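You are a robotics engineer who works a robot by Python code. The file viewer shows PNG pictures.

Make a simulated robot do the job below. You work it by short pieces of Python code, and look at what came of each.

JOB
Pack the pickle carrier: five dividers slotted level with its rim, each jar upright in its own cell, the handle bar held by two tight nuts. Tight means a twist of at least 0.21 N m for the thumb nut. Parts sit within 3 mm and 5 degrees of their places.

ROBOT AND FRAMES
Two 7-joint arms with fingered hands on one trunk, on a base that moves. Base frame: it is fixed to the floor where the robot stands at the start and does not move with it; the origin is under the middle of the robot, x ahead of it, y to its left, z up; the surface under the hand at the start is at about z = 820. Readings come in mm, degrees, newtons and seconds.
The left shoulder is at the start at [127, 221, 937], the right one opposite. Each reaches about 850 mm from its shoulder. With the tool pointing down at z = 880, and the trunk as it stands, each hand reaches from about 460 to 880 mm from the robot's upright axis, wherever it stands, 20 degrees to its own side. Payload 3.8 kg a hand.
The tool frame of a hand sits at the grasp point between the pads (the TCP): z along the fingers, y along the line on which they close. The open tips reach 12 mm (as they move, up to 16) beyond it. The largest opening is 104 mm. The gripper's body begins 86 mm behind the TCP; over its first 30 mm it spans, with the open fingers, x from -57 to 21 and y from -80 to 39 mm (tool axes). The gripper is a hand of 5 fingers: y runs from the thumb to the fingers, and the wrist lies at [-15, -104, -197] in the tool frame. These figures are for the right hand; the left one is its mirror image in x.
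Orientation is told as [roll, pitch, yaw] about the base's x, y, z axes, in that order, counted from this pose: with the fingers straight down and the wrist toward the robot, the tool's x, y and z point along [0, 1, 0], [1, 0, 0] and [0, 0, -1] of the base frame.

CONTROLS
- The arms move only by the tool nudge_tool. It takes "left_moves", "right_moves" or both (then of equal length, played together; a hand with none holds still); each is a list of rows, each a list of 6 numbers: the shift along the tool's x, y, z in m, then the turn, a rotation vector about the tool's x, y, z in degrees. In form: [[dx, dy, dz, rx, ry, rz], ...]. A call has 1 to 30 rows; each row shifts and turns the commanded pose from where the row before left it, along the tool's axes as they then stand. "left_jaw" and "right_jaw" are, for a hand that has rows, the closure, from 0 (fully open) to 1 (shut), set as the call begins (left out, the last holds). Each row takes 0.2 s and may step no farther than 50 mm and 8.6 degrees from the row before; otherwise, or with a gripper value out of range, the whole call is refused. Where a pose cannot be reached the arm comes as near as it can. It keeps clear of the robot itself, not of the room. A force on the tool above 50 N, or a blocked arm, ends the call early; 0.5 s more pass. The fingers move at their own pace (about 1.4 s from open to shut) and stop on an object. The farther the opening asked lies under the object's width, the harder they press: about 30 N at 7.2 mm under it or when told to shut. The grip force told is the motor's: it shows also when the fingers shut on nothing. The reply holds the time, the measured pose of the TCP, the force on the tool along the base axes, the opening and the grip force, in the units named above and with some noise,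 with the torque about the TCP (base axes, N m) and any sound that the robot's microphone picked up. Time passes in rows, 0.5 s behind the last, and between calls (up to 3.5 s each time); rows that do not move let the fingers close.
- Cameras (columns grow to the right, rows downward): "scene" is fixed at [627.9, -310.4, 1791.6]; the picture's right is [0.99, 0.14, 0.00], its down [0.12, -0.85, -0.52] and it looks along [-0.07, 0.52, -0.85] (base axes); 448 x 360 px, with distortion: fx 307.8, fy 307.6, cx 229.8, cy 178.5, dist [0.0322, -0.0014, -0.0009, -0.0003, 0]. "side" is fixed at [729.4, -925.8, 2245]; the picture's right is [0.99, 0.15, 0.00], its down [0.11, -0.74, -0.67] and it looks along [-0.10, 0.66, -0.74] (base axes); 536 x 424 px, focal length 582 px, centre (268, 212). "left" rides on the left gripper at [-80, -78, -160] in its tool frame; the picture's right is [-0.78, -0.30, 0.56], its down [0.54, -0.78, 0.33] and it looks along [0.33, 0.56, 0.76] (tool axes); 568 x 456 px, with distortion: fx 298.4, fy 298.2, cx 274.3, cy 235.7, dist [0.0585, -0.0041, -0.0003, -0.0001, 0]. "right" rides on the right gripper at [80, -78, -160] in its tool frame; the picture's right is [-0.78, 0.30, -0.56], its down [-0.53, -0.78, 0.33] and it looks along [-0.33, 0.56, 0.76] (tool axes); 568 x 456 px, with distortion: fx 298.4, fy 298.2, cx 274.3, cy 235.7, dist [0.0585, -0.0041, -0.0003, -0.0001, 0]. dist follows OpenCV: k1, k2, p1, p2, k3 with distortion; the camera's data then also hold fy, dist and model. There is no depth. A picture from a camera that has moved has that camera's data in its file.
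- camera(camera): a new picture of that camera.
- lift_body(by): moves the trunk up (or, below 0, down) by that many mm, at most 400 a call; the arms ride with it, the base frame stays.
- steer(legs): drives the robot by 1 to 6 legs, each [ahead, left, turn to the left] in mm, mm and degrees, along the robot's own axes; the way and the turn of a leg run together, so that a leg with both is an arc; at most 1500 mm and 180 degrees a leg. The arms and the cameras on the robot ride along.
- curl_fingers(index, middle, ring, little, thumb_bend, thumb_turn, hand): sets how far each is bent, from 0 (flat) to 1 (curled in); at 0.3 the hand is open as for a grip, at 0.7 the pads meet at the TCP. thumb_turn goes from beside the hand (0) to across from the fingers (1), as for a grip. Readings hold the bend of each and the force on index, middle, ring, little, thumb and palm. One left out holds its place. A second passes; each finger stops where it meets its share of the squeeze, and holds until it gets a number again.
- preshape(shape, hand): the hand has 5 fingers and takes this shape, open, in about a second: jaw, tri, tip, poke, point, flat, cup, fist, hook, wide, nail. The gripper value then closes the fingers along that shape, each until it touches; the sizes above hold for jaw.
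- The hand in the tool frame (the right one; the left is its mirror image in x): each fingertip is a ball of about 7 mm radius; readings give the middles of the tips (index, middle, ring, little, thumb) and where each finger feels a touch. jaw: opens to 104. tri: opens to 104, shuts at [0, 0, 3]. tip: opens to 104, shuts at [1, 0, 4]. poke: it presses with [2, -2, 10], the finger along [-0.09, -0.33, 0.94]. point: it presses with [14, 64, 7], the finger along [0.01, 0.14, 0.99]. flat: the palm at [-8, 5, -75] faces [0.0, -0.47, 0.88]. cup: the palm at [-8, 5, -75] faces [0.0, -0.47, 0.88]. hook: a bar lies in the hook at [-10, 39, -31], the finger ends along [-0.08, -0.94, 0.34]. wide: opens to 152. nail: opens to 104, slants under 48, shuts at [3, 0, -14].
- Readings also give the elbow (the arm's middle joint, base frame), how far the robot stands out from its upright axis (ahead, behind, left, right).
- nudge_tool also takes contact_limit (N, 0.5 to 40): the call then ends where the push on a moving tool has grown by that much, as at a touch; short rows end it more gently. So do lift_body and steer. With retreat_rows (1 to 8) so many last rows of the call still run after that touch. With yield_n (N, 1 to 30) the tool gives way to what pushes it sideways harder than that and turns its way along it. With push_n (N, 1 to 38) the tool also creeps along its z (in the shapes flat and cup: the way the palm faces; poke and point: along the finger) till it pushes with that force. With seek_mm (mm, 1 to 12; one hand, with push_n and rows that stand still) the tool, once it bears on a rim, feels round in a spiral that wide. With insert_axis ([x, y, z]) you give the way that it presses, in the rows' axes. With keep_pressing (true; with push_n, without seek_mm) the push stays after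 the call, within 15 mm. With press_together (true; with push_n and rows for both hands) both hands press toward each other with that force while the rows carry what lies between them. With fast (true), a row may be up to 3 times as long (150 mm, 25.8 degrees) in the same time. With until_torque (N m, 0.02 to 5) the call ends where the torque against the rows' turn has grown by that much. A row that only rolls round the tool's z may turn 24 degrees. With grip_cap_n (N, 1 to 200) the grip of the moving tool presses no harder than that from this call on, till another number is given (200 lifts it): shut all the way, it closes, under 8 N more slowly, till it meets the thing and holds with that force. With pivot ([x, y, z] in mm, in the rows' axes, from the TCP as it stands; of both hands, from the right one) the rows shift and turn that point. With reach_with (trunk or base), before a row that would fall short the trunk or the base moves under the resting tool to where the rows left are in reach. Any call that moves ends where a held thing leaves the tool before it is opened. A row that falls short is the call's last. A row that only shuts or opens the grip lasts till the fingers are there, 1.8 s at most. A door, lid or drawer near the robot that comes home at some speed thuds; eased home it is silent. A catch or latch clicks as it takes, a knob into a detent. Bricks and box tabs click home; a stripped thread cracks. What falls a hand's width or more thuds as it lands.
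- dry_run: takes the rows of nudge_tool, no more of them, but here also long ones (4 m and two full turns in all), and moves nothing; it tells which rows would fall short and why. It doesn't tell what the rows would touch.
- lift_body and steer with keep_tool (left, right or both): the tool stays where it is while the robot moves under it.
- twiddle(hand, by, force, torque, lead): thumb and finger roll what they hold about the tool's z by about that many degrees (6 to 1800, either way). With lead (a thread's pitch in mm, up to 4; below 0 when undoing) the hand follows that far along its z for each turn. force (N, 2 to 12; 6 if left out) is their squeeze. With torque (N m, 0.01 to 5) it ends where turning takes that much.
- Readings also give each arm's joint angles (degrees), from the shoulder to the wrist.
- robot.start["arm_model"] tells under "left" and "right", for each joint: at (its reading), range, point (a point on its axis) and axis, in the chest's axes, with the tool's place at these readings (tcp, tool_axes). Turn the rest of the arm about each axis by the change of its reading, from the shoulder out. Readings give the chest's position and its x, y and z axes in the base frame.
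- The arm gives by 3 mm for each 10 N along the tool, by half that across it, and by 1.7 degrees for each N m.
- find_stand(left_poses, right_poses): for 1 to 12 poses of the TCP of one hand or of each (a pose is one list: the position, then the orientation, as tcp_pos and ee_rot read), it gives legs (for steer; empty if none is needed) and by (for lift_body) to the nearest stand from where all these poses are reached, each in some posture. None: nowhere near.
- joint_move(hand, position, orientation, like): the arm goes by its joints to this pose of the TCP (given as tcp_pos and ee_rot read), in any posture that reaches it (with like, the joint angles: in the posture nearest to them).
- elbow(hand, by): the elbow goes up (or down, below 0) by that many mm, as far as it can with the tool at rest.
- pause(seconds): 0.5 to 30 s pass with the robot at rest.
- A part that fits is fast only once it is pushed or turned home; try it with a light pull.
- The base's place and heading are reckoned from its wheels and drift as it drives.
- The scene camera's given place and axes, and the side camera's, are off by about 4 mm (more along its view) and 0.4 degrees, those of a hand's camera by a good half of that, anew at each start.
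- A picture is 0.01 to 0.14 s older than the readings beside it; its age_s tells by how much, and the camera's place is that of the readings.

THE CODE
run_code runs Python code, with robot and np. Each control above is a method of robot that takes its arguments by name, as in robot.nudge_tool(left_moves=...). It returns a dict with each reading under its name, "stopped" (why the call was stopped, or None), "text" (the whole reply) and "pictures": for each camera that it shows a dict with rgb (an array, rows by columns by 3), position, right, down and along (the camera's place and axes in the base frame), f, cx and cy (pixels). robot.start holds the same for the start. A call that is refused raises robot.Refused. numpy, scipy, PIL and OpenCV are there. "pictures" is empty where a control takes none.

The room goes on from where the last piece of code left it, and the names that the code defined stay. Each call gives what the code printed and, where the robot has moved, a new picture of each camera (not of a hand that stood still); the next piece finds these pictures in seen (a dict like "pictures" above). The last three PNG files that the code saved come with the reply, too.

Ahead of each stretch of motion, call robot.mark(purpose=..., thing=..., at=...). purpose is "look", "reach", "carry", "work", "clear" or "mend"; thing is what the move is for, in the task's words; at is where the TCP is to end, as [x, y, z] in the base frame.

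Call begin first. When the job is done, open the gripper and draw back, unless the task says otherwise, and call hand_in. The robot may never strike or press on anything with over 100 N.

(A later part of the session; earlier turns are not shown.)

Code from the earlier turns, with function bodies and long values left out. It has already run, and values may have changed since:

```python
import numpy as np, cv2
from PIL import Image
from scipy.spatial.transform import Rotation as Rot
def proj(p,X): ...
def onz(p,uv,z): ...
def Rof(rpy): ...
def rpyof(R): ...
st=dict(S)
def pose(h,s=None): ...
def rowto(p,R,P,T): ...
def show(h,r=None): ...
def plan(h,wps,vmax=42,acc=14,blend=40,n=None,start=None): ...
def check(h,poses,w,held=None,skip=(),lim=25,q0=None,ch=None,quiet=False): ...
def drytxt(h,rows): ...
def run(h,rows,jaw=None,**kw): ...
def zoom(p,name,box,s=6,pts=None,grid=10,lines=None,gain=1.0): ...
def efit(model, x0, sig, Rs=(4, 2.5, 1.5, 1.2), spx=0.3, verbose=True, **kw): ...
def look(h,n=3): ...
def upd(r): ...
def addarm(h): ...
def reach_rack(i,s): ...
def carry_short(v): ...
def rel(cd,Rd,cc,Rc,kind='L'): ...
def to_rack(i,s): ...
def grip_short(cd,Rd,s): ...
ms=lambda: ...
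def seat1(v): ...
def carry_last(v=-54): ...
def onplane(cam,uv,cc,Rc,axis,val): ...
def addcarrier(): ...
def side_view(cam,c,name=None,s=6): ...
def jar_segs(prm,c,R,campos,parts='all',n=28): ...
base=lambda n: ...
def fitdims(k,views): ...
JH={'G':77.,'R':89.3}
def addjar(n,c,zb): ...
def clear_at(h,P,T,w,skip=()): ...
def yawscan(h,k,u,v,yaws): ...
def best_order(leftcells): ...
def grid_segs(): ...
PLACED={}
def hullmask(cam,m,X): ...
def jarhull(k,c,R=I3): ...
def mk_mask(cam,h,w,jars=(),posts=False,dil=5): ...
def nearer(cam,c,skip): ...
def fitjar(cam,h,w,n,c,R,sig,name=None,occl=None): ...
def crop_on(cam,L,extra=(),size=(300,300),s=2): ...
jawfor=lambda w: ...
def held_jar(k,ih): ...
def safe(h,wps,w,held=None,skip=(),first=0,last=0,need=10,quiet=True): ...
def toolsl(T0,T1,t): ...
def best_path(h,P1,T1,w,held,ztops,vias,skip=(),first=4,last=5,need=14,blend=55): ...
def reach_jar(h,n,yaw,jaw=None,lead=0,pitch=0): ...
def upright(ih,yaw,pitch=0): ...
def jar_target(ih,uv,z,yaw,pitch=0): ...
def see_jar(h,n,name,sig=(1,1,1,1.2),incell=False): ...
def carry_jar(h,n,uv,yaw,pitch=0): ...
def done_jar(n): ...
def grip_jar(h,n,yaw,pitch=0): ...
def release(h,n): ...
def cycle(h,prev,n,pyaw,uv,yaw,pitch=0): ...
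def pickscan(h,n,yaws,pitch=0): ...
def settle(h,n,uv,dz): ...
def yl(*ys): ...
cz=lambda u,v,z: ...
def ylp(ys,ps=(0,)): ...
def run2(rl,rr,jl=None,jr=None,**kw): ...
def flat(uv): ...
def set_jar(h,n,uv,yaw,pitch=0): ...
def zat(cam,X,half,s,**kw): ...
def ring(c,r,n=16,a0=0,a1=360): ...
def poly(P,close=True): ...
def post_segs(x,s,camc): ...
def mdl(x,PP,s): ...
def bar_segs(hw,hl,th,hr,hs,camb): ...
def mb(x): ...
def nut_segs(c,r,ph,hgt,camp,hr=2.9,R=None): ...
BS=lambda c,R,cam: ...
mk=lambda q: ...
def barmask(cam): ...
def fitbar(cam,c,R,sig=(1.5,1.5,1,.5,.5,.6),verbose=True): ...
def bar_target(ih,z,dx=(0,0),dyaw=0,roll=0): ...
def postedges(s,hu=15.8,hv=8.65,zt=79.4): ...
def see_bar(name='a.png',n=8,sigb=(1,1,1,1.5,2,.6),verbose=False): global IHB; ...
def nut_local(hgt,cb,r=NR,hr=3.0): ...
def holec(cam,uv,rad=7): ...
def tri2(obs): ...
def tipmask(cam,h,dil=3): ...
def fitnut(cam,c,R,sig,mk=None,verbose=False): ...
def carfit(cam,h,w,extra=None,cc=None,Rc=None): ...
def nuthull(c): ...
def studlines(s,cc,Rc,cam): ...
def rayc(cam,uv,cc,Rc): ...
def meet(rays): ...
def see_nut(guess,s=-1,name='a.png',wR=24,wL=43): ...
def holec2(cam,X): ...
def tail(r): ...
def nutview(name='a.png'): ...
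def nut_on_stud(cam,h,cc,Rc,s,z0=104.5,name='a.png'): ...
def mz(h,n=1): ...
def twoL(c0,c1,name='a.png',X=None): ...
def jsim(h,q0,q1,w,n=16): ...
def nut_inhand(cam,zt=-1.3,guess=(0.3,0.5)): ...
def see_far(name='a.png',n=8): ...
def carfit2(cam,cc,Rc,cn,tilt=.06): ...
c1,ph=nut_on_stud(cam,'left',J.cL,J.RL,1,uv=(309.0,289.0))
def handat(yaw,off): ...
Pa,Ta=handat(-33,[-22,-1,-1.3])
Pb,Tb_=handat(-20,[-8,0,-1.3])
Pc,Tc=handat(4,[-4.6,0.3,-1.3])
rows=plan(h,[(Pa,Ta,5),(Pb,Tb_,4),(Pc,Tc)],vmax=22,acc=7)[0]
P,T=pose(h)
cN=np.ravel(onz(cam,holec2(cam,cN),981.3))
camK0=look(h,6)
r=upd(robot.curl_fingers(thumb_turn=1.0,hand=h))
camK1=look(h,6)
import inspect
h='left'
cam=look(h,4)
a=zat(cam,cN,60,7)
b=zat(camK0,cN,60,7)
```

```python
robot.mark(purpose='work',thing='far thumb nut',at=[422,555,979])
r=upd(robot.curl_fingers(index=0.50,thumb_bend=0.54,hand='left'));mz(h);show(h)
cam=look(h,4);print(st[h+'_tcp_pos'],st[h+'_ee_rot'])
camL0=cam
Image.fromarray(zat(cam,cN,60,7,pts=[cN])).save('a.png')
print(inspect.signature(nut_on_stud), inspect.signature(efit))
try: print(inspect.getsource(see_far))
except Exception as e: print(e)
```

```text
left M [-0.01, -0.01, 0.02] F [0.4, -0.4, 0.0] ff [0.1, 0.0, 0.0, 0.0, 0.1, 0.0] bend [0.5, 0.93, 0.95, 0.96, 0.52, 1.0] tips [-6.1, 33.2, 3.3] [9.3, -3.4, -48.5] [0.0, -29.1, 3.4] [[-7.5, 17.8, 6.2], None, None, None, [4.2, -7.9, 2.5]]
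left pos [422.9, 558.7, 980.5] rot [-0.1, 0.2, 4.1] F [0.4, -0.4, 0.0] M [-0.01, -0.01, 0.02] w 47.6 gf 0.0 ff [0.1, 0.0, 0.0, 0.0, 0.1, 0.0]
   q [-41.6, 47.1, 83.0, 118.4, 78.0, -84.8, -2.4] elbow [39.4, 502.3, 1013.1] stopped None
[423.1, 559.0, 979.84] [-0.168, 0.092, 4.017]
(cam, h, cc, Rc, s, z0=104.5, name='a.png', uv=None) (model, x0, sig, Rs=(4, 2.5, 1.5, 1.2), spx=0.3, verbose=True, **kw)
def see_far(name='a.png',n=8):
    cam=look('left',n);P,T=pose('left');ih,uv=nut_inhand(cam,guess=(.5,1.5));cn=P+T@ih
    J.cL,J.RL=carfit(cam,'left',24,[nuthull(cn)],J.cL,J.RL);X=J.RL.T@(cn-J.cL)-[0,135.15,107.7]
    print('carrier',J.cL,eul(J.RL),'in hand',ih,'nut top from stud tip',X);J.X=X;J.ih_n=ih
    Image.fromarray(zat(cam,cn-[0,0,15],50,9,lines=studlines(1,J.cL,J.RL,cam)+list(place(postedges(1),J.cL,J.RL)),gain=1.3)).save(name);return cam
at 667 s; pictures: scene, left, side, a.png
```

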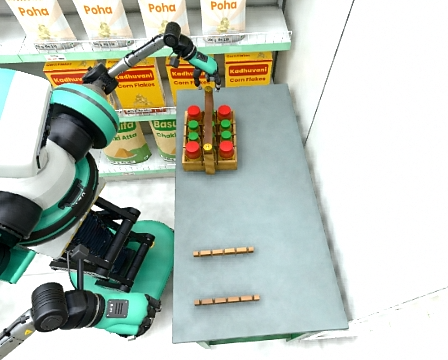

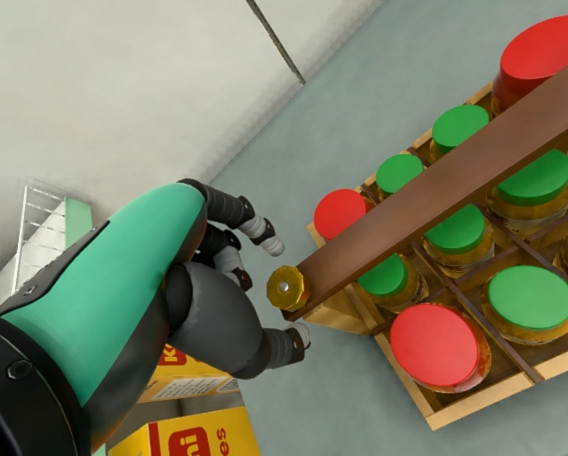

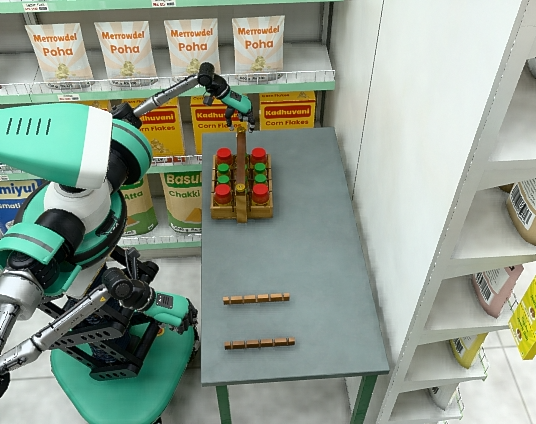

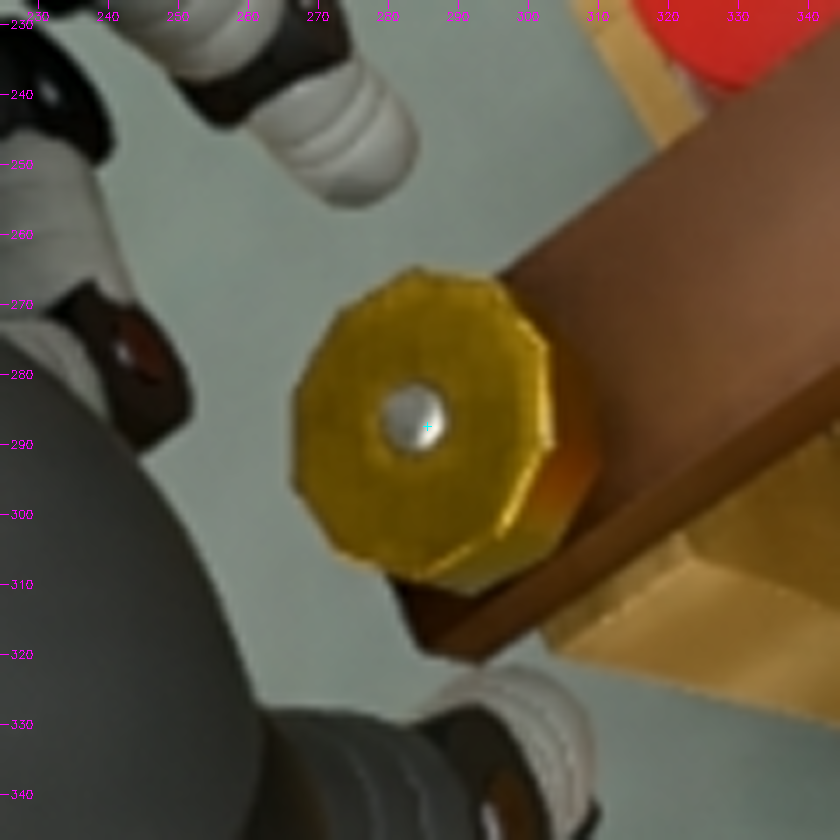

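```python
cN=np.array([422.6,554.6,981.3])
robot.mark(purpose='work',thing='far thumb nut',at=[422,557,979])
p,R=pose(h)
P,T=handat(20,(-3,0.3,-2.3))
n=4
rows=[];pp,RR=p,R
for i in range(1,n+1):
    Pi=p+(P-p)*i/n;Ti=R@Rot.from_rotvec(Rot.from_matrix(R.T@T).as_rotvec()*i/n).as_matrix()
    rows.append(rowto(pp,RR,Pi,Ti));pp,RR=Pi,Ti
print(np.round(rows,4),P)
print(robot.dry_run(left_moves=rows)['text'][:400])
r=upd(robot.nudge_tool(left_moves=rows,left_jaw=jawfor(44),grip_cap_n=30));show(h);mz(h);tail(r)
cam=look(h,4);print(st[h+'_tcp_pos'],st[h+'_ee_rot'])
Image.fromarray(zat(cam,cN,60,7,pts=[cN])).save('a.png')
```

```text
[[-0.   -0.    0.   -0.03  0.04 -4.  ]
 [-0.   -0.    0.   -0.03  0.04 -4.  ]
 [-0.   -0.    0.   -0.03  0.04 -4.  ]
 [-0.   -0.    0.   -0.03  0.04 -4.  ]] [421.29 557.32 979.  ]
every row is in reach
left fingertips at the last pose, as now bent (base frame): [[456.0, 561.0, 976.0], [416.0, 563.0, 1028.0], [408.0, 577.0, 1035.0], [403.0, 587.0, 1042.0], [395.0, 546.0, 977.0]]
left pos [419.9, 557.5, 980.3] rot [0.1, 0.1, 20.1] F [-0.2, -0.7, 0.1] M [0.0, -0.01, 0.01] w 45.2 gf 0.1 ff [0.1, 0.1, 0.0, 0.0, 0.0, 0.1]
   q [-43.9, 46.2, 83.2, 124.6, 68.2, -85.4, 16.8] elbow [31.0, 503.8, 1015.4] stopped None
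left M [0.0, -0.01, 0.01] F [-0.2, -0.7, 0.1] ff [0.1, 0.1, 0.0, 0.0, 0.0, 0.1] bend [0.53, 0.93, 0.95, 0.96, 0.52, 1.0] tips [0.7, 29.4, 3.6] [9.3, -3.4, -48.5] [-0.1, -30.7, 3.5] [[-7.5, 17.8, 6.2], None, None, None, [4.2, -7.9, 2.5]]
['t: 668.6', "left joints allow a turn about the tool's z of: [120.0, -70.0]"]
[420.44, 556.61, 980.29] [0.111, -0.174, 20.172]
at 669 s; pictures: scene, left, side, a.png
```

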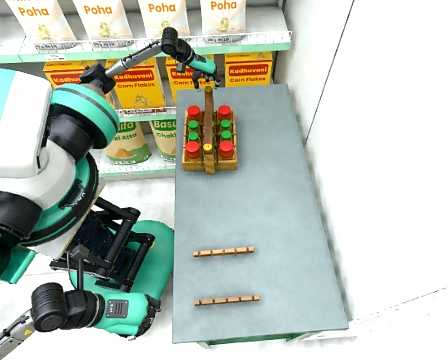

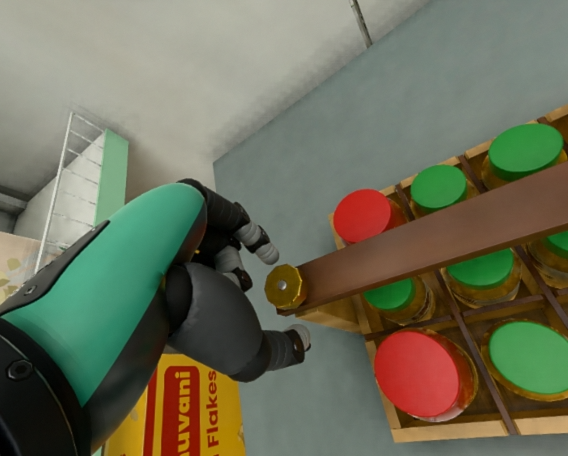

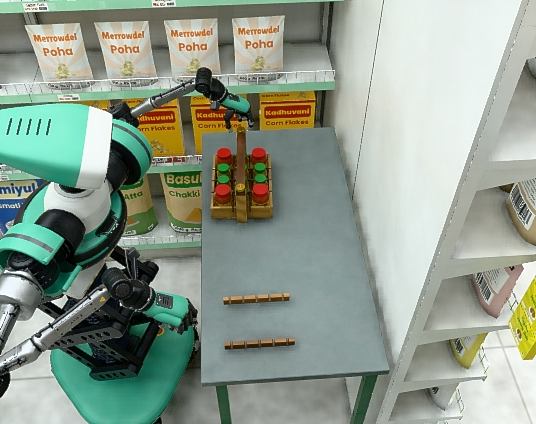

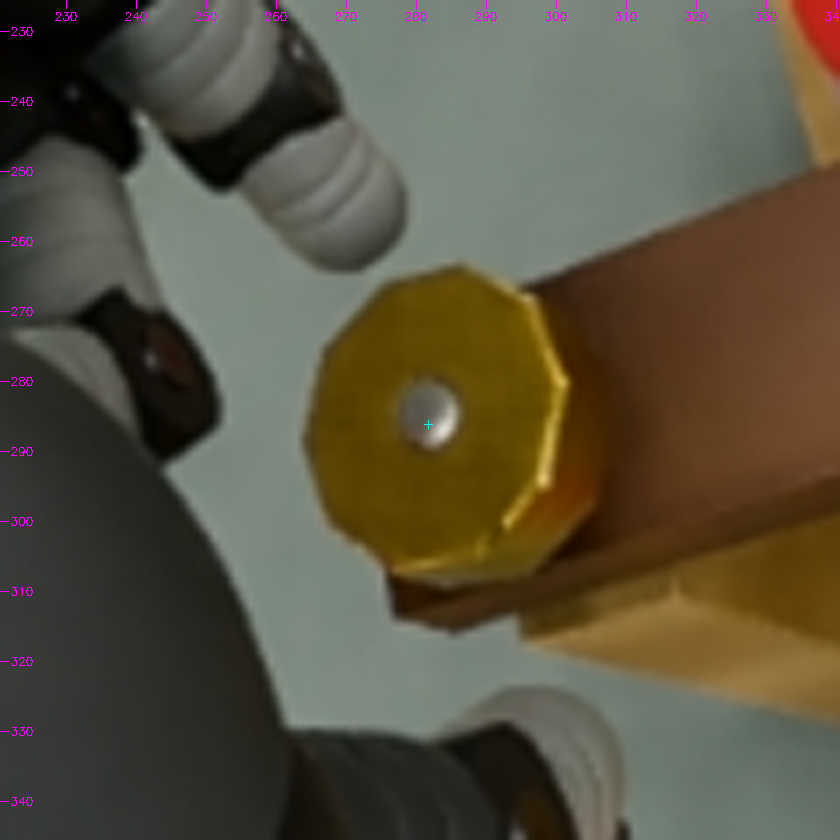

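```python
p,R=pose(h)
d=R.T@(cN-p);print(d)
sh=np.array([d[0]+0.3,d[1]+0.4,d[2]+2.3])
r=upd(robot.nudge_tool(left_moves=[[*(sh/1000),0,0,0]]+[[0]*6]*6,left_jaw=1.0,grip_cap_n=30));show(h);mz(h);tail(r)
camL1=cam=look(h,4);print(st[h+'_tcp_pos'],st[h+'_ee_rot'])
Image.fromarray(zat(cam,cN,60,7,pts=[cN])).save('a.png')
```

```text
[-2.63  1.34 -1.01]
left pos [421.6, 557.0, 978.5] rot [0.2, 0.1, 20.1] F [-1.8, 3.7, 0.1] M [0.03, -0.03, -0.02] w 19.9 gf 29.9 ff [25.9, 0.1, 0.1, 0.0, 25.6, 0.0]
   q [-43.9, 46.3, 82.6, 124.7, 67.7, -84.9, 17.0] elbow [31.0, 503.8, 1015.4] stopped None
left M [0.03, -0.03, -0.02] F [-1.8, 3.7, 0.1] ff [25.9, 0.1, 0.1, 0.0, 25.6, 0.0] bend [0.61, 0.97, 0.99, 1.0, 0.62, 1.0] tips [0.2, 18.1, 4.6] [7.8, -4.2, -54.9] [1.3, -16.7, 1.4] [[-2.2, 14.2, 4.5], None, None, None, [-0.9, -13.4, 1.2]]
['t: 670.5', "left joints allow a turn about the tool's z of: [120.0, -70.0]"]
[423.15, 557.01, 978.06] [0.172, -0.161, 20.113]
at 670 s; pictures: scene, left, side, a.png
```

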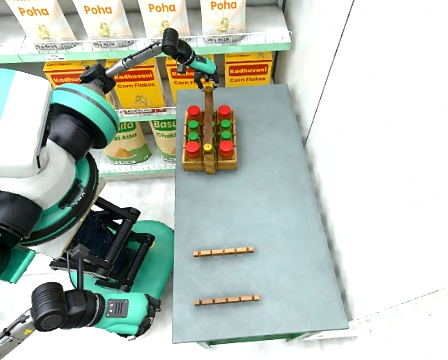

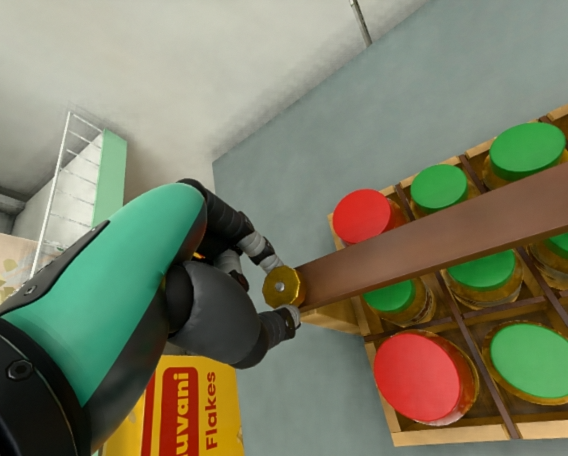

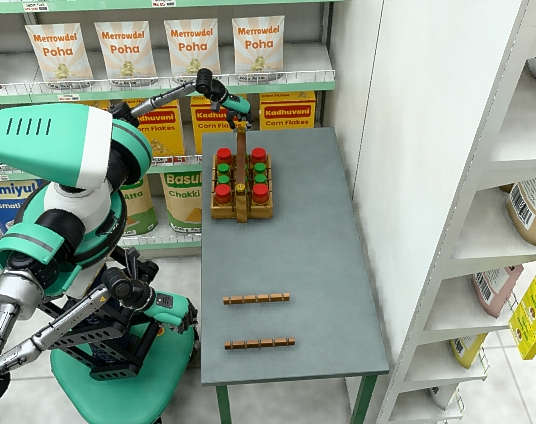

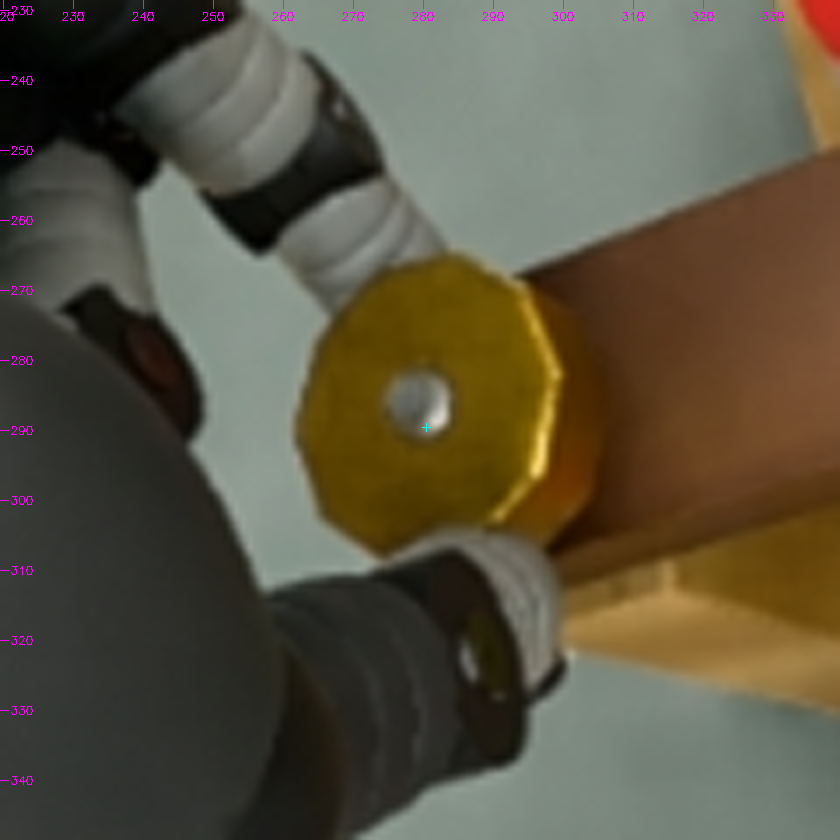

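```python
robot.mark(purpose='work',thing='far thumb nut',at=[422,556,978])
r=upd(robot.curl_fingers(ring=1.0,hand='left'));mz(h)
r=upd(robot.nudge_tool(left_moves=[[0,0,0,0,0,1.5]]*9+[[0]*6]*2,pivot=[-1.8,0.4,0],until_torque=0.3));show(h);mz(h);tail(r)
camL2=cam=look(h,4);print(st[h+'_tcp_pos'],st[h+'_ee_rot'])
def top(cam,c=None,half=24,s=16):
    c=cN if c is None else c
    g=np.arange(-half*s,half*s)/s
    X,Y=np.meshgrid(g,-g);Pw=np.stack([c[0]+X,c[1]+Y,np.full_like(X,c[2])],-1).reshape(-1,3)
    uv=proj(cam,Pw).astype(np.float32).reshape(X.shape+(2,))
    return cv2.remap(cam['rgb'],uv[...,0],uv[...,1],cv2.INTER_CUBIC)
Image.fromarray(np.hstack([top(camL1),top(camL2)])).save('a.png')
```

```text
left M [0.01, -0.05, 0.0] F [-0.5, 2.8, -0.4] ff [26.0, 0.0, 0.0, 0.0, 25.8, 0.0] bend [0.61, 1.0, 1.0, 1.0, 0.62, 1.0] tips [0.2, 18.1, 4.6] [8.1, -3.2, -56.5] [1.3, -16.7, 1.4] [[-2.6, 14.5, 3.5], None, None, None, [-1.2, -12.7, 2.0]]
left pos [420.7, 557.8, 978.1] rot [0.2, 0.3, 6.6] F [-1.9, 3.7, 1.5] M [0.06, -0.04, 0.01] w 20.7 gf 27.4 ff [26.2, 0.1, 0.0, 0.0, 28.2, 0.0]
   q [-42.3, 46.7, 82.8, 120.2, 76.0, -84.3, 1.0] elbow [38.3, 503.4, 1011.7] stopped None
left M [0.06, -0.04, 0.01] F [-1.9, 3.7, 1.5] ff [26.2, 0.1, 0.0, 0.0, 28.2, 0.0] bend [0.61, 1.0, 1.0, 1.0, 0.61, 1.0] tips [0.2, 18.1, 4.6] [8.1, -3.2, -56.5] [-2.0, -16.5, 1.7] [[-0.2, 14.6, 3.5], None, None, None, [-1.7, -13.4, 2.1]]
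['t: 674.1', "left joints allow a turn about the tool's z of: [100.0, -80.0]"]
[422.16, 555.82, 978.0] [0.253, 0.04, 6.583]
at 674 s; pictures: scene, left, side, a.png
```

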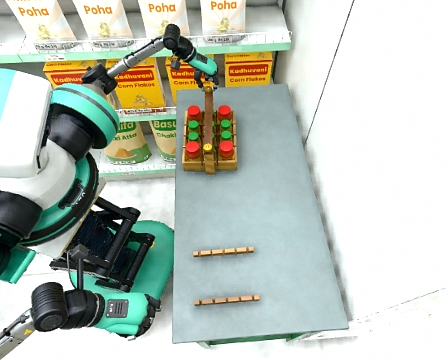

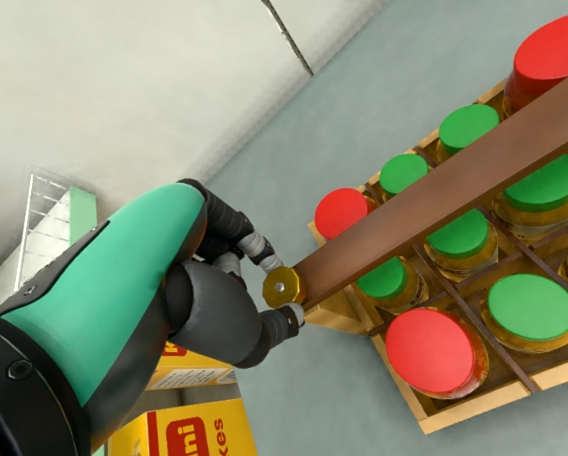

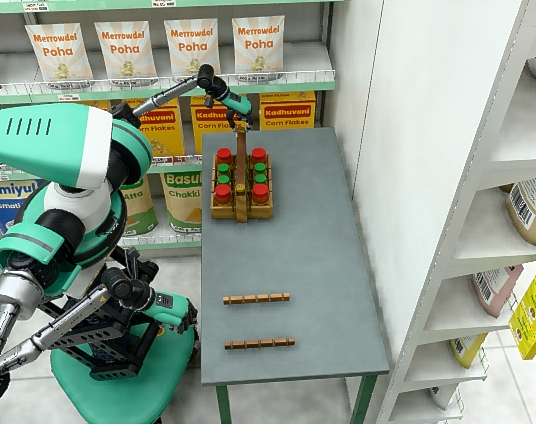

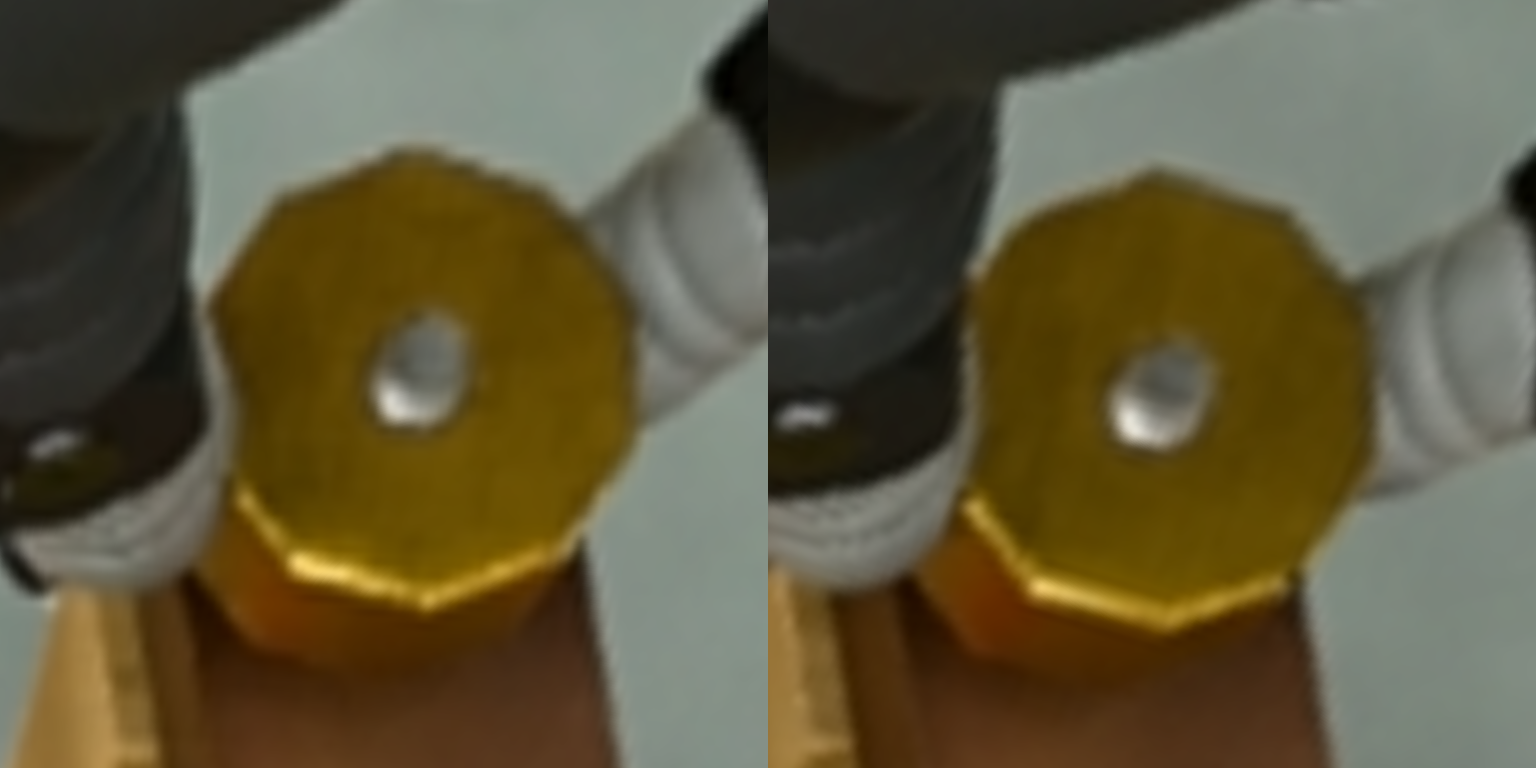

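```python
r=upd(robot.nudge_tool(left_moves=[[0,0,0,0,0,1.5]]*7+[[0]*6]*2,pivot=[-1.2,0.5,0],until_torque=0.3));show(h);mz(h);tail(r)
camL3=cam=look(h,4);print(st[h+'_tcp_pos'],st[h+'_ee_rot'])
Image.fromarray(np.hstack([top(camL2),top(camL3)])).save('a.png')
```

```text
left pos [421.0, 557.9, 978.1] rot [-0.1, -0.1, -3.6] F [-0.7, 4.1, -0.4] M [0.01, -0.02, 0.07] w 20.1 gf 25.6 ff [25.0, 0.0, 0.0, 0.1, 26.4, 0.0]
   q [-40.8, 47.6, 82.6, 116.1, 82.4, -85.1, -10.8] elbow [41.4, 503.5, 1010.0] stopped None
left M [0.01, -0.02, 0.07] F [-0.7, 4.1, -0.4] ff [25.0, 0.0, 0.0, 0.1, 26.4, 0.0] bend [0.61, 1.0, 1.0, 1.0, 0.61, 1.0] tips [0.2, 18.1, 4.6] [8.1, -3.2, -56.5] [-3.8, -15.9, 1.5] [[0.5, 14.5, 3.5], None, None, None, [-3.6, -12.2, 1.1]]
['t: 676.0', "left joints allow a turn about the tool's z of: [90.0, -90.0]"]
[423.25, 556.6, 977.78] [-0.038, -0.241, -3.528]
at 676 s; pictures: scene, left, side, a.png
```

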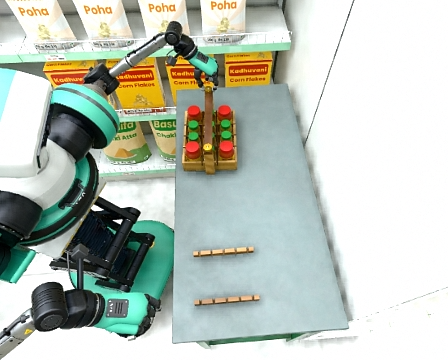

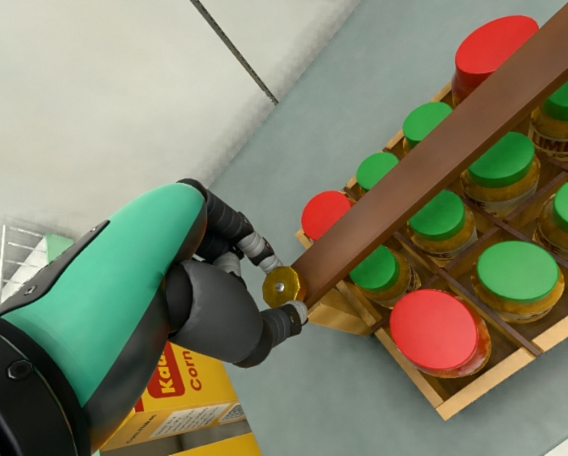

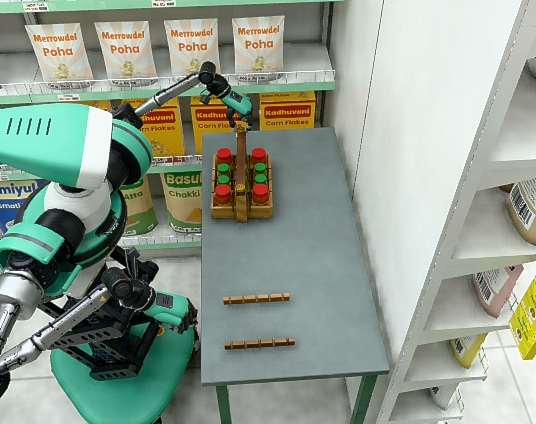

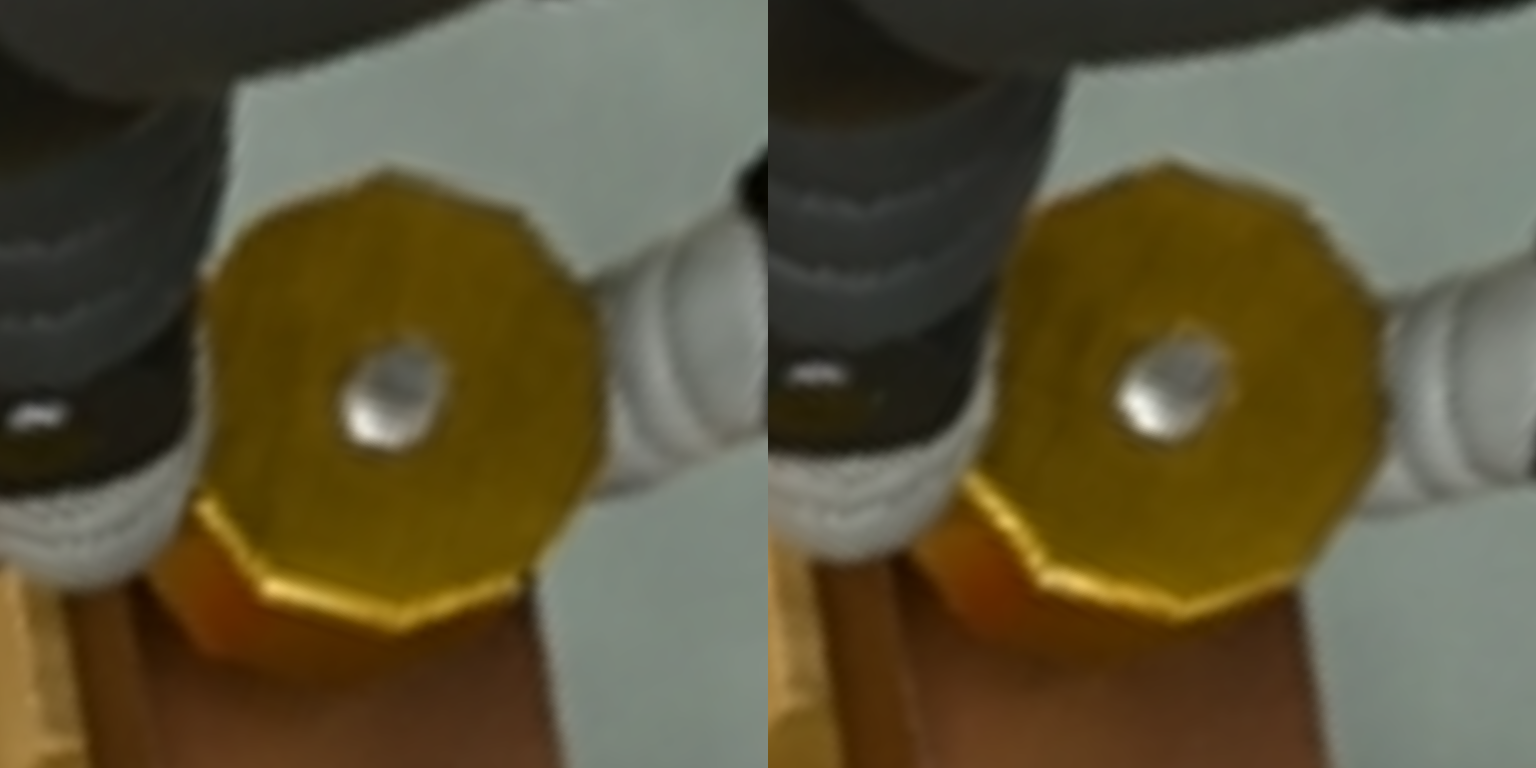

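```python
r=upd(robot.curl_fingers(thumb_turn=1.0,hand='left'));show(h);mz(h);tail(r)
camL4=cam=look(h,4);print(st[h+'_tcp_pos'],st[h+'_ee_rot'])
Image.fromarray(np.hstack([top(camL3),top(camL4)])).save('a.png')
```

```text
left pos [421.0, 557.9, 978.1] rot [-0.1, -0.1, -3.6] F [-1.5, 4.4, 0.1] M [0.03, -0.03, 0.11] w 20.1 gf 25.4 ff [24.9, 0.0, 0.1, 0.0, 26.4, 0.1]
   q [-40.8, 47.6, 82.6, 116.1, 82.4, -85.1, -10.8] elbow [41.4, 503.5, 1010.0] stopped None
left M [0.03, -0.03, 0.11] F [-1.5, 4.4, 0.1] ff [24.9, 0.0, 0.1, 0.0, 26.4, 0.1] bend [0.61, 1.0, 1.0, 1.0, 0.61, 1.0] tips [0.2, 18.1, 4.6] [8.1, -3.2, -56.5] [-3.8, -15.9, 1.5] [[-0.3, 13.3, 4.0], None, None, None, [-4.0, -11.7, 1.6]]
['t: 676.9']
[423.23, 556.59, 977.76] [-0.045, -0.239, -3.519]
at 677 s; pictures: scene, side, a.png
```

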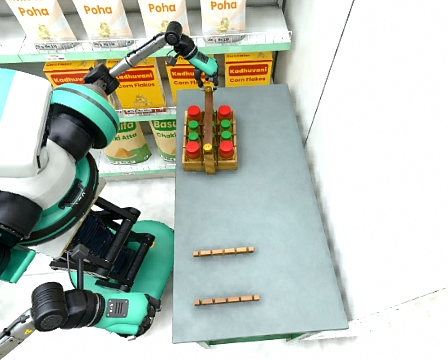

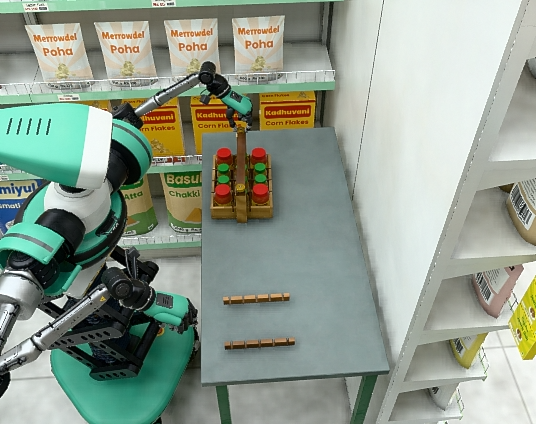

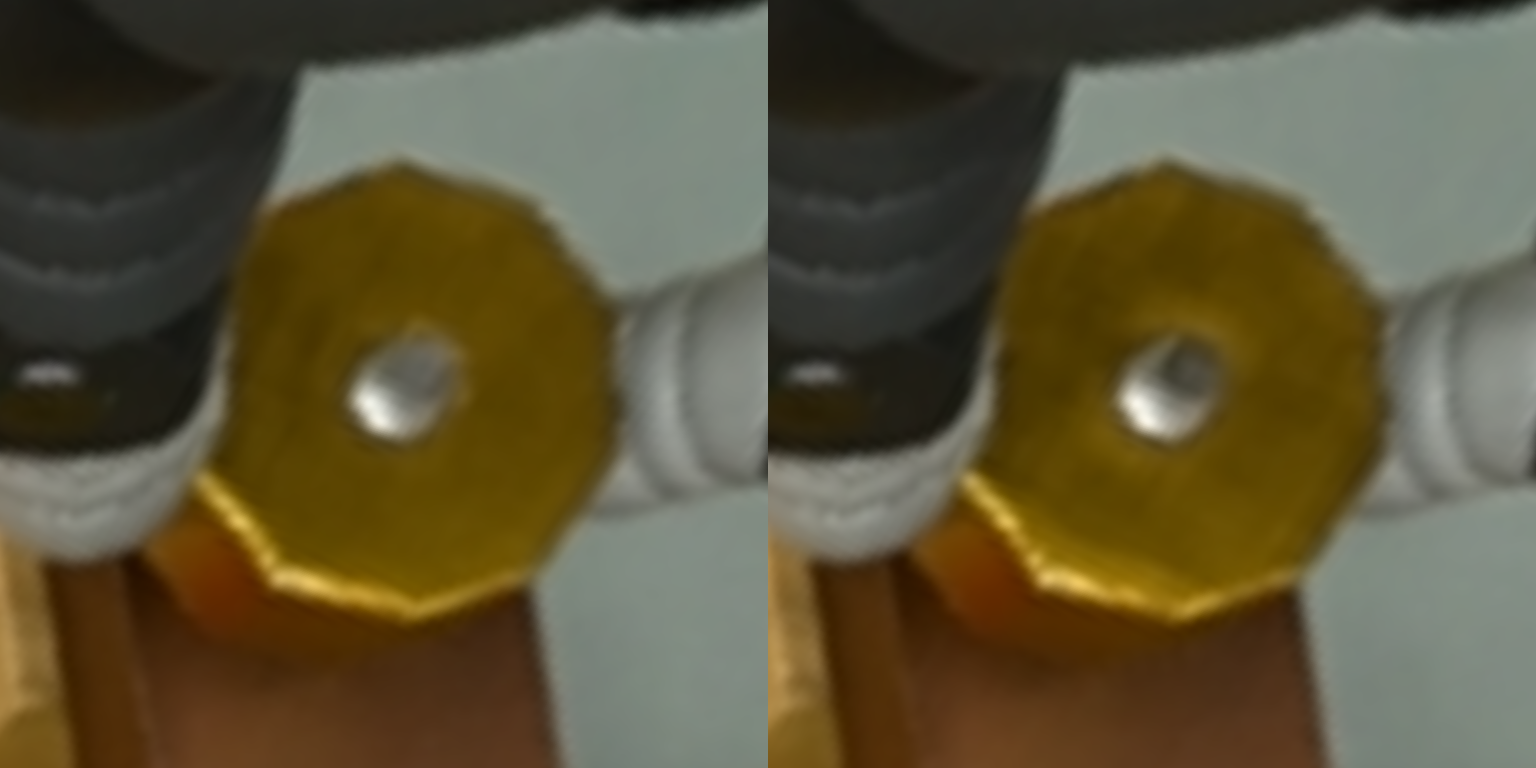

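```python
ax=np.array([0.13,0.987,0.09]);ax/=np.linalg.norm(ax)
rows=[[0,0,0,*(ax*3)]]*15
d=robot.dry_run(left_moves=rows);print(d['text'][:900])
p,R=pose(h);T=R@Rot.from_rotvec(np.radians(ax*45)).as_matrix()
print(T.round(2),rpyof(T))
for nm,x in dict(cam=(-80,-78,-160),wrist=(15,-104,-197),thumbbase=(-24,-60,-60),body=(-21,-80,-86),idx=(-20,40,-50)).items(): print(nm,(p+T@np.array(x)).round())
v=T.T@np.array([0,0,-1.]);print(v)
d=robot.dry_run(left_moves=rows+[[0,0,0,*(v*3)]]*10);print(d['text'][:600])
print({k:np.round(x) for k,x in PLACED.items()})
```

```text
every row is in reach
left fingertips at the last pose, as now bent (base frame): [[443.0, 555.0, 974.0], [424.0, 520.0, 1025.0], [422.0, 528.0, 1042.0], [425.0, 532.0, 1054.0], [408.0, 555.0, 977.0]]
[[ 0.14  0.99 -0.02]
 [ 0.71 -0.09  0.7 ]
 [ 0.69 -0.11 -0.71]] [44.36  6.54 -5.03]
cam [ 338.  394. 1045.]
wrist [ 326.  438. 1140.]
thumbbase [ 362.  503. 1011.]
body [ 343.  488. 1033.]
idx [461. 504. 995.]
[-0.69  0.11  0.71]
every row is in reach
left fingertips at the last pose, as now bent (base frame): [[441.0, 546.0, 974.0], [407.0, 526.0, 1025.0], [409.0, 534.0, 1042.0], [414.0, 535.0, 1054.0], [411.0, 563.0, 977.0]]
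{'G2': array([440., 507., 829.]), 'R1': array([381., 498., 829.]), 'G3': array([389., 439., 828.]), 'G5': array([398., 385., 828.]), 'G6': array([459., 393., 827.]), 'G4': array([448., 448., 829.]), 'G1': array([506., 458., 829.]), 'R3': array([498., 514., 828.]), 'G7': array([518., 404., 829.]), 'G8': array([465., 335., 831.]), 'R4': array([524., 344., 829.]), 'R2': array([405., 328., 829.])}
at 677 s; pictures: scene, side
```

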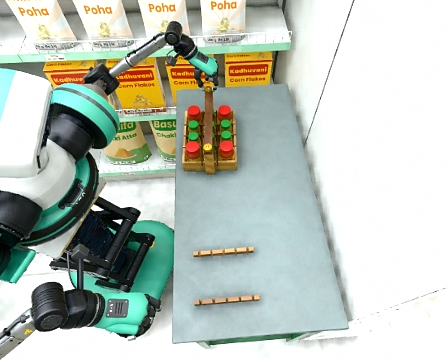

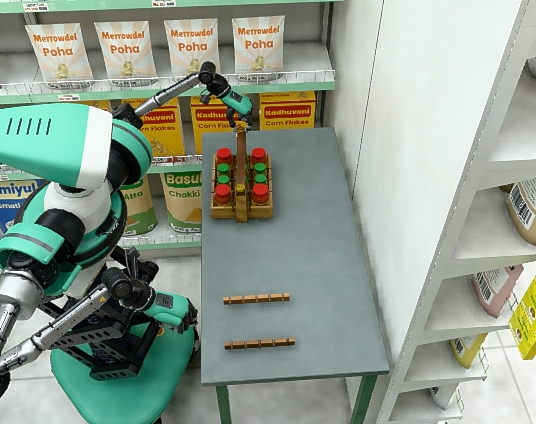

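```python
print(JH)
poses=[(p,R@Rot.from_rotvec(np.radians(ax*a)).as_matrix()) for a in range(0,46,5)]
check(h,poses,20,lim=60)
robot.mark(purpose='work',thing='far thumb nut',at=[422,555,978])
piv=[-1.85,1,2.6]
r=upd(robot.nudge_tool(left_moves=[[0,0,0,*(ax*3)]]*15+[[0]*6]*2,pivot=piv,contact_limit=12));show(h);mz(h);tail(r)
camL5=cam=look(h,4);print(st[h+'_tcp_pos'],st[h+'_ee_rot'])
Image.fromarray(np.hstack([top(camL4),top(camL5)])).save('a.png')
Image.fromarray(zat(cam,cN,60,7,pts=[cN])).save('b.png')
```

```text
{'G': 77.0, 'R': 89.3}
10 rows; q [-39.  44.  68. 141.  37. -87. -15.] elbow [ 38. 496. 993.] margin (3, 4, 9) err 0.0 near {'post1': (7.6, 9, (-7, 17, 4)), 'stud1': (-4.2, 9, (-7, 17, 4)), 'bar': (-5.1, 9, (-7, 17, 4)), 'R3l': (57.8, 9, (-8, 25, -6))}
left pos [422.0, 553.8, 979.7] rot [44.5, 6.8, -5.4] F [0.4, 3.5, 0.3] M [-0.03, -0.1, -0.03] w 20.2 gf 26.7 ff [26.7, 0.0, 0.1, 0.1, 26.1, 0.1]
   q [-46.8, 45.9, 72.8, 140.7, 39.5, -83.4, -11.6] elbow [26.4, 504.3, 1019.5] stopped None
left M [-0.03, -0.1, -0.03] F [0.4, 3.5, 0.3] ff [26.7, 0.0, 0.1, 0.1, 26.1, 0.1] bend [0.61, 1.0, 1.0, 1.0, 0.61, 0.99] tips [0.2, 18.1, 4.6] [8.1, -3.2, -56.5] [-4.8, -17.1, 2.1] [[-0.2, 15.0, 4.6], None, None, None, [-3.6, -12.5, 1.8]]
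['t: 680.5', "left joints allow a turn about the tool's z of: [90.0, -10.0]"]
[422.23, 554.91, 978.47] [44.537, 6.773, -5.482]
at 681 s; pictures: scene, left, side, a.png, b.png
```

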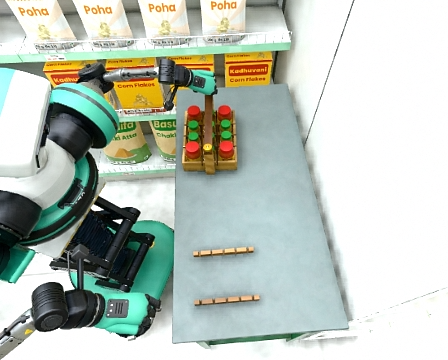

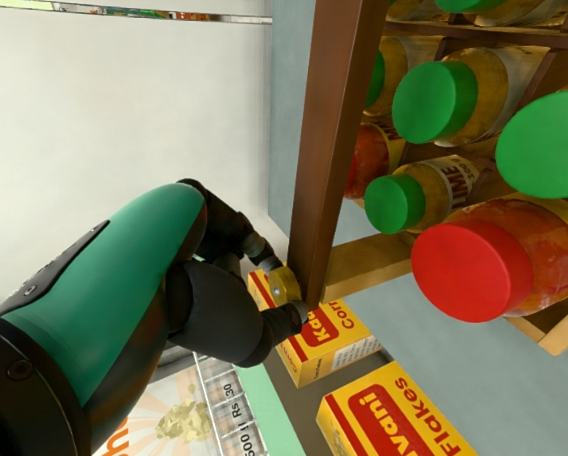

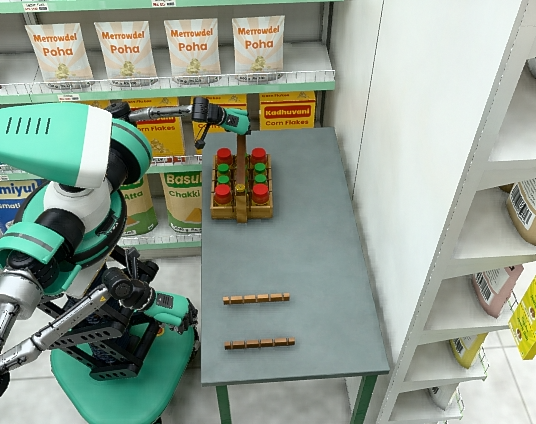

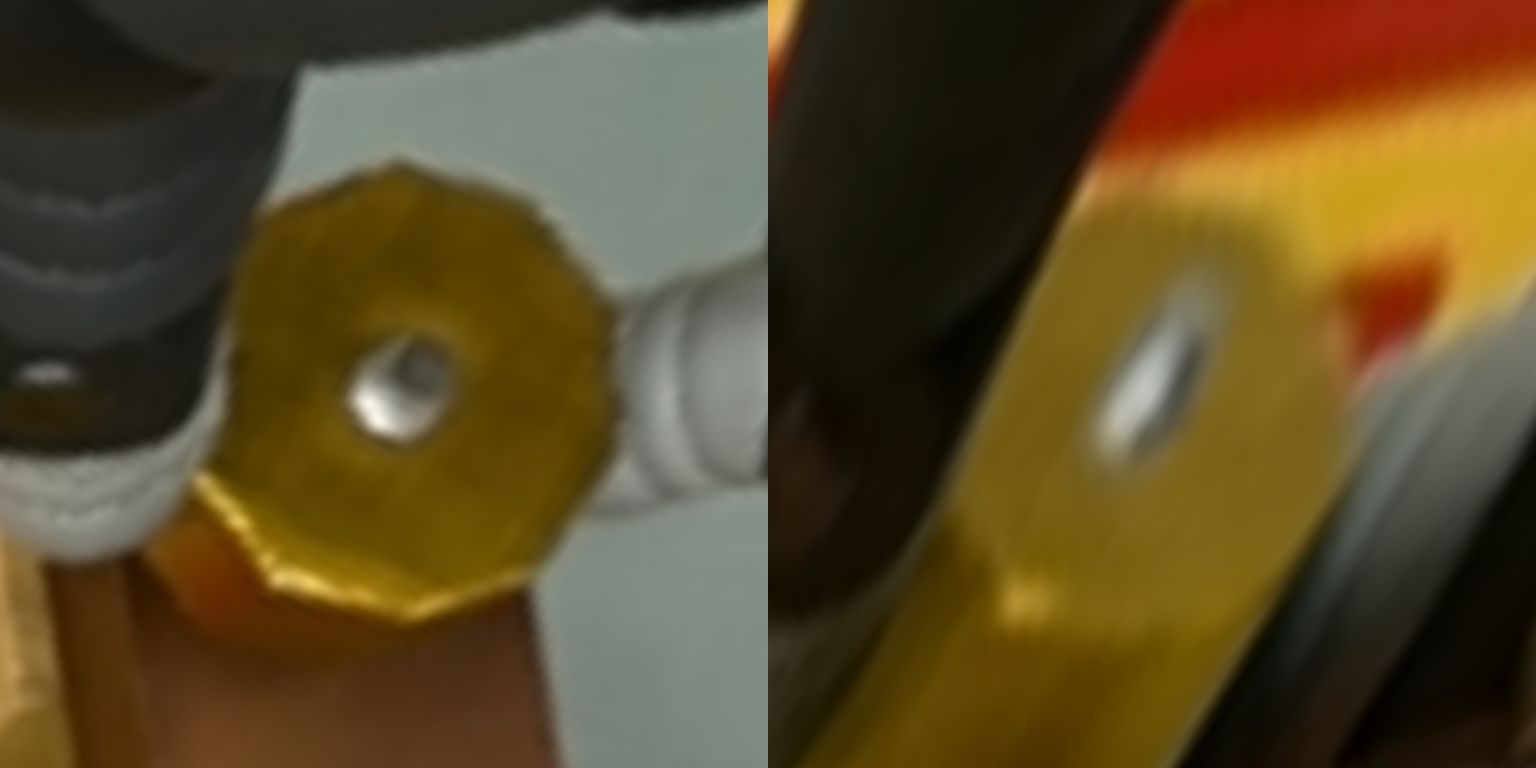

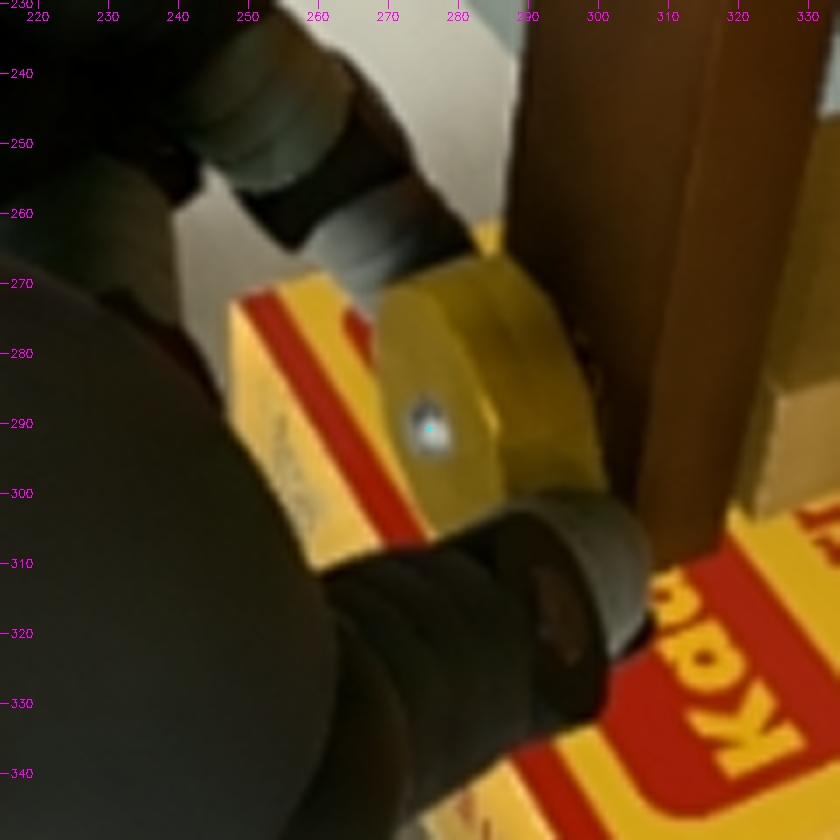

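```python
p,R=pose(h);v=R.T@np.array([0,0,-1.])
piv=[-1.9,1.2,3.2]
r=upd(robot.nudge_tool(left_moves=[[0,0,0,*(v*1.5)]]*10+[[0]*6]*2,pivot=piv,until_torque=0.3));show(h);mz(h);tail(r)
camL6=cam=look(h,4);print(st[h+'_tcp_pos'],st[h+'_ee_rot'])
Image.fromarray(np.hstack([top(camL5),top(camL6)])).save('a.png')
Image.fromarray(np.hstack([zat(camL5,cN,45,8),zat(cam,cN,45,8)])).save('b.png')
```

```text
left pos [422.0, 555.2, 980.6] rot [44.5, 6.9, -20.1] F [-0.4, 2.6, 1.0] M [0.02, 0.07, 0.26] w 19.7 gf 29.3 ff [28.8, 0.0, 0.0, 0.0, 29.7, 0.0]
   q [-47.0, 38.7, 77.3, 139.8, 51.8, -73.2, -31.5] elbow [-1.3, 484.1, 1008.1] stopped None
left M [0.02, 0.07, 0.26] F [-0.4, 2.6, 1.0] ff [28.8, 0.0, 0.0, 0.0, 29.7, 0.0] bend [0.6, 1.0, 1.0, 1.0, 0.62, 0.98] tips [0.0, 19.6, 3.8] [8.1, -3.2, -56.5] [-8.0, -15.3, 1.0] [[-1.2, 15.5, 3.7], None, None, None, [-6.7, -11.0, 1.4]]
['t: 685.0', "left joints allow a turn about the tool's z of: [100.0, -10.0]"]
[422.13, 556.32, 978.8] [44.504, 6.916, -20.191]
at 685 s; pictures: scene, left, side, a.png, b.png
```

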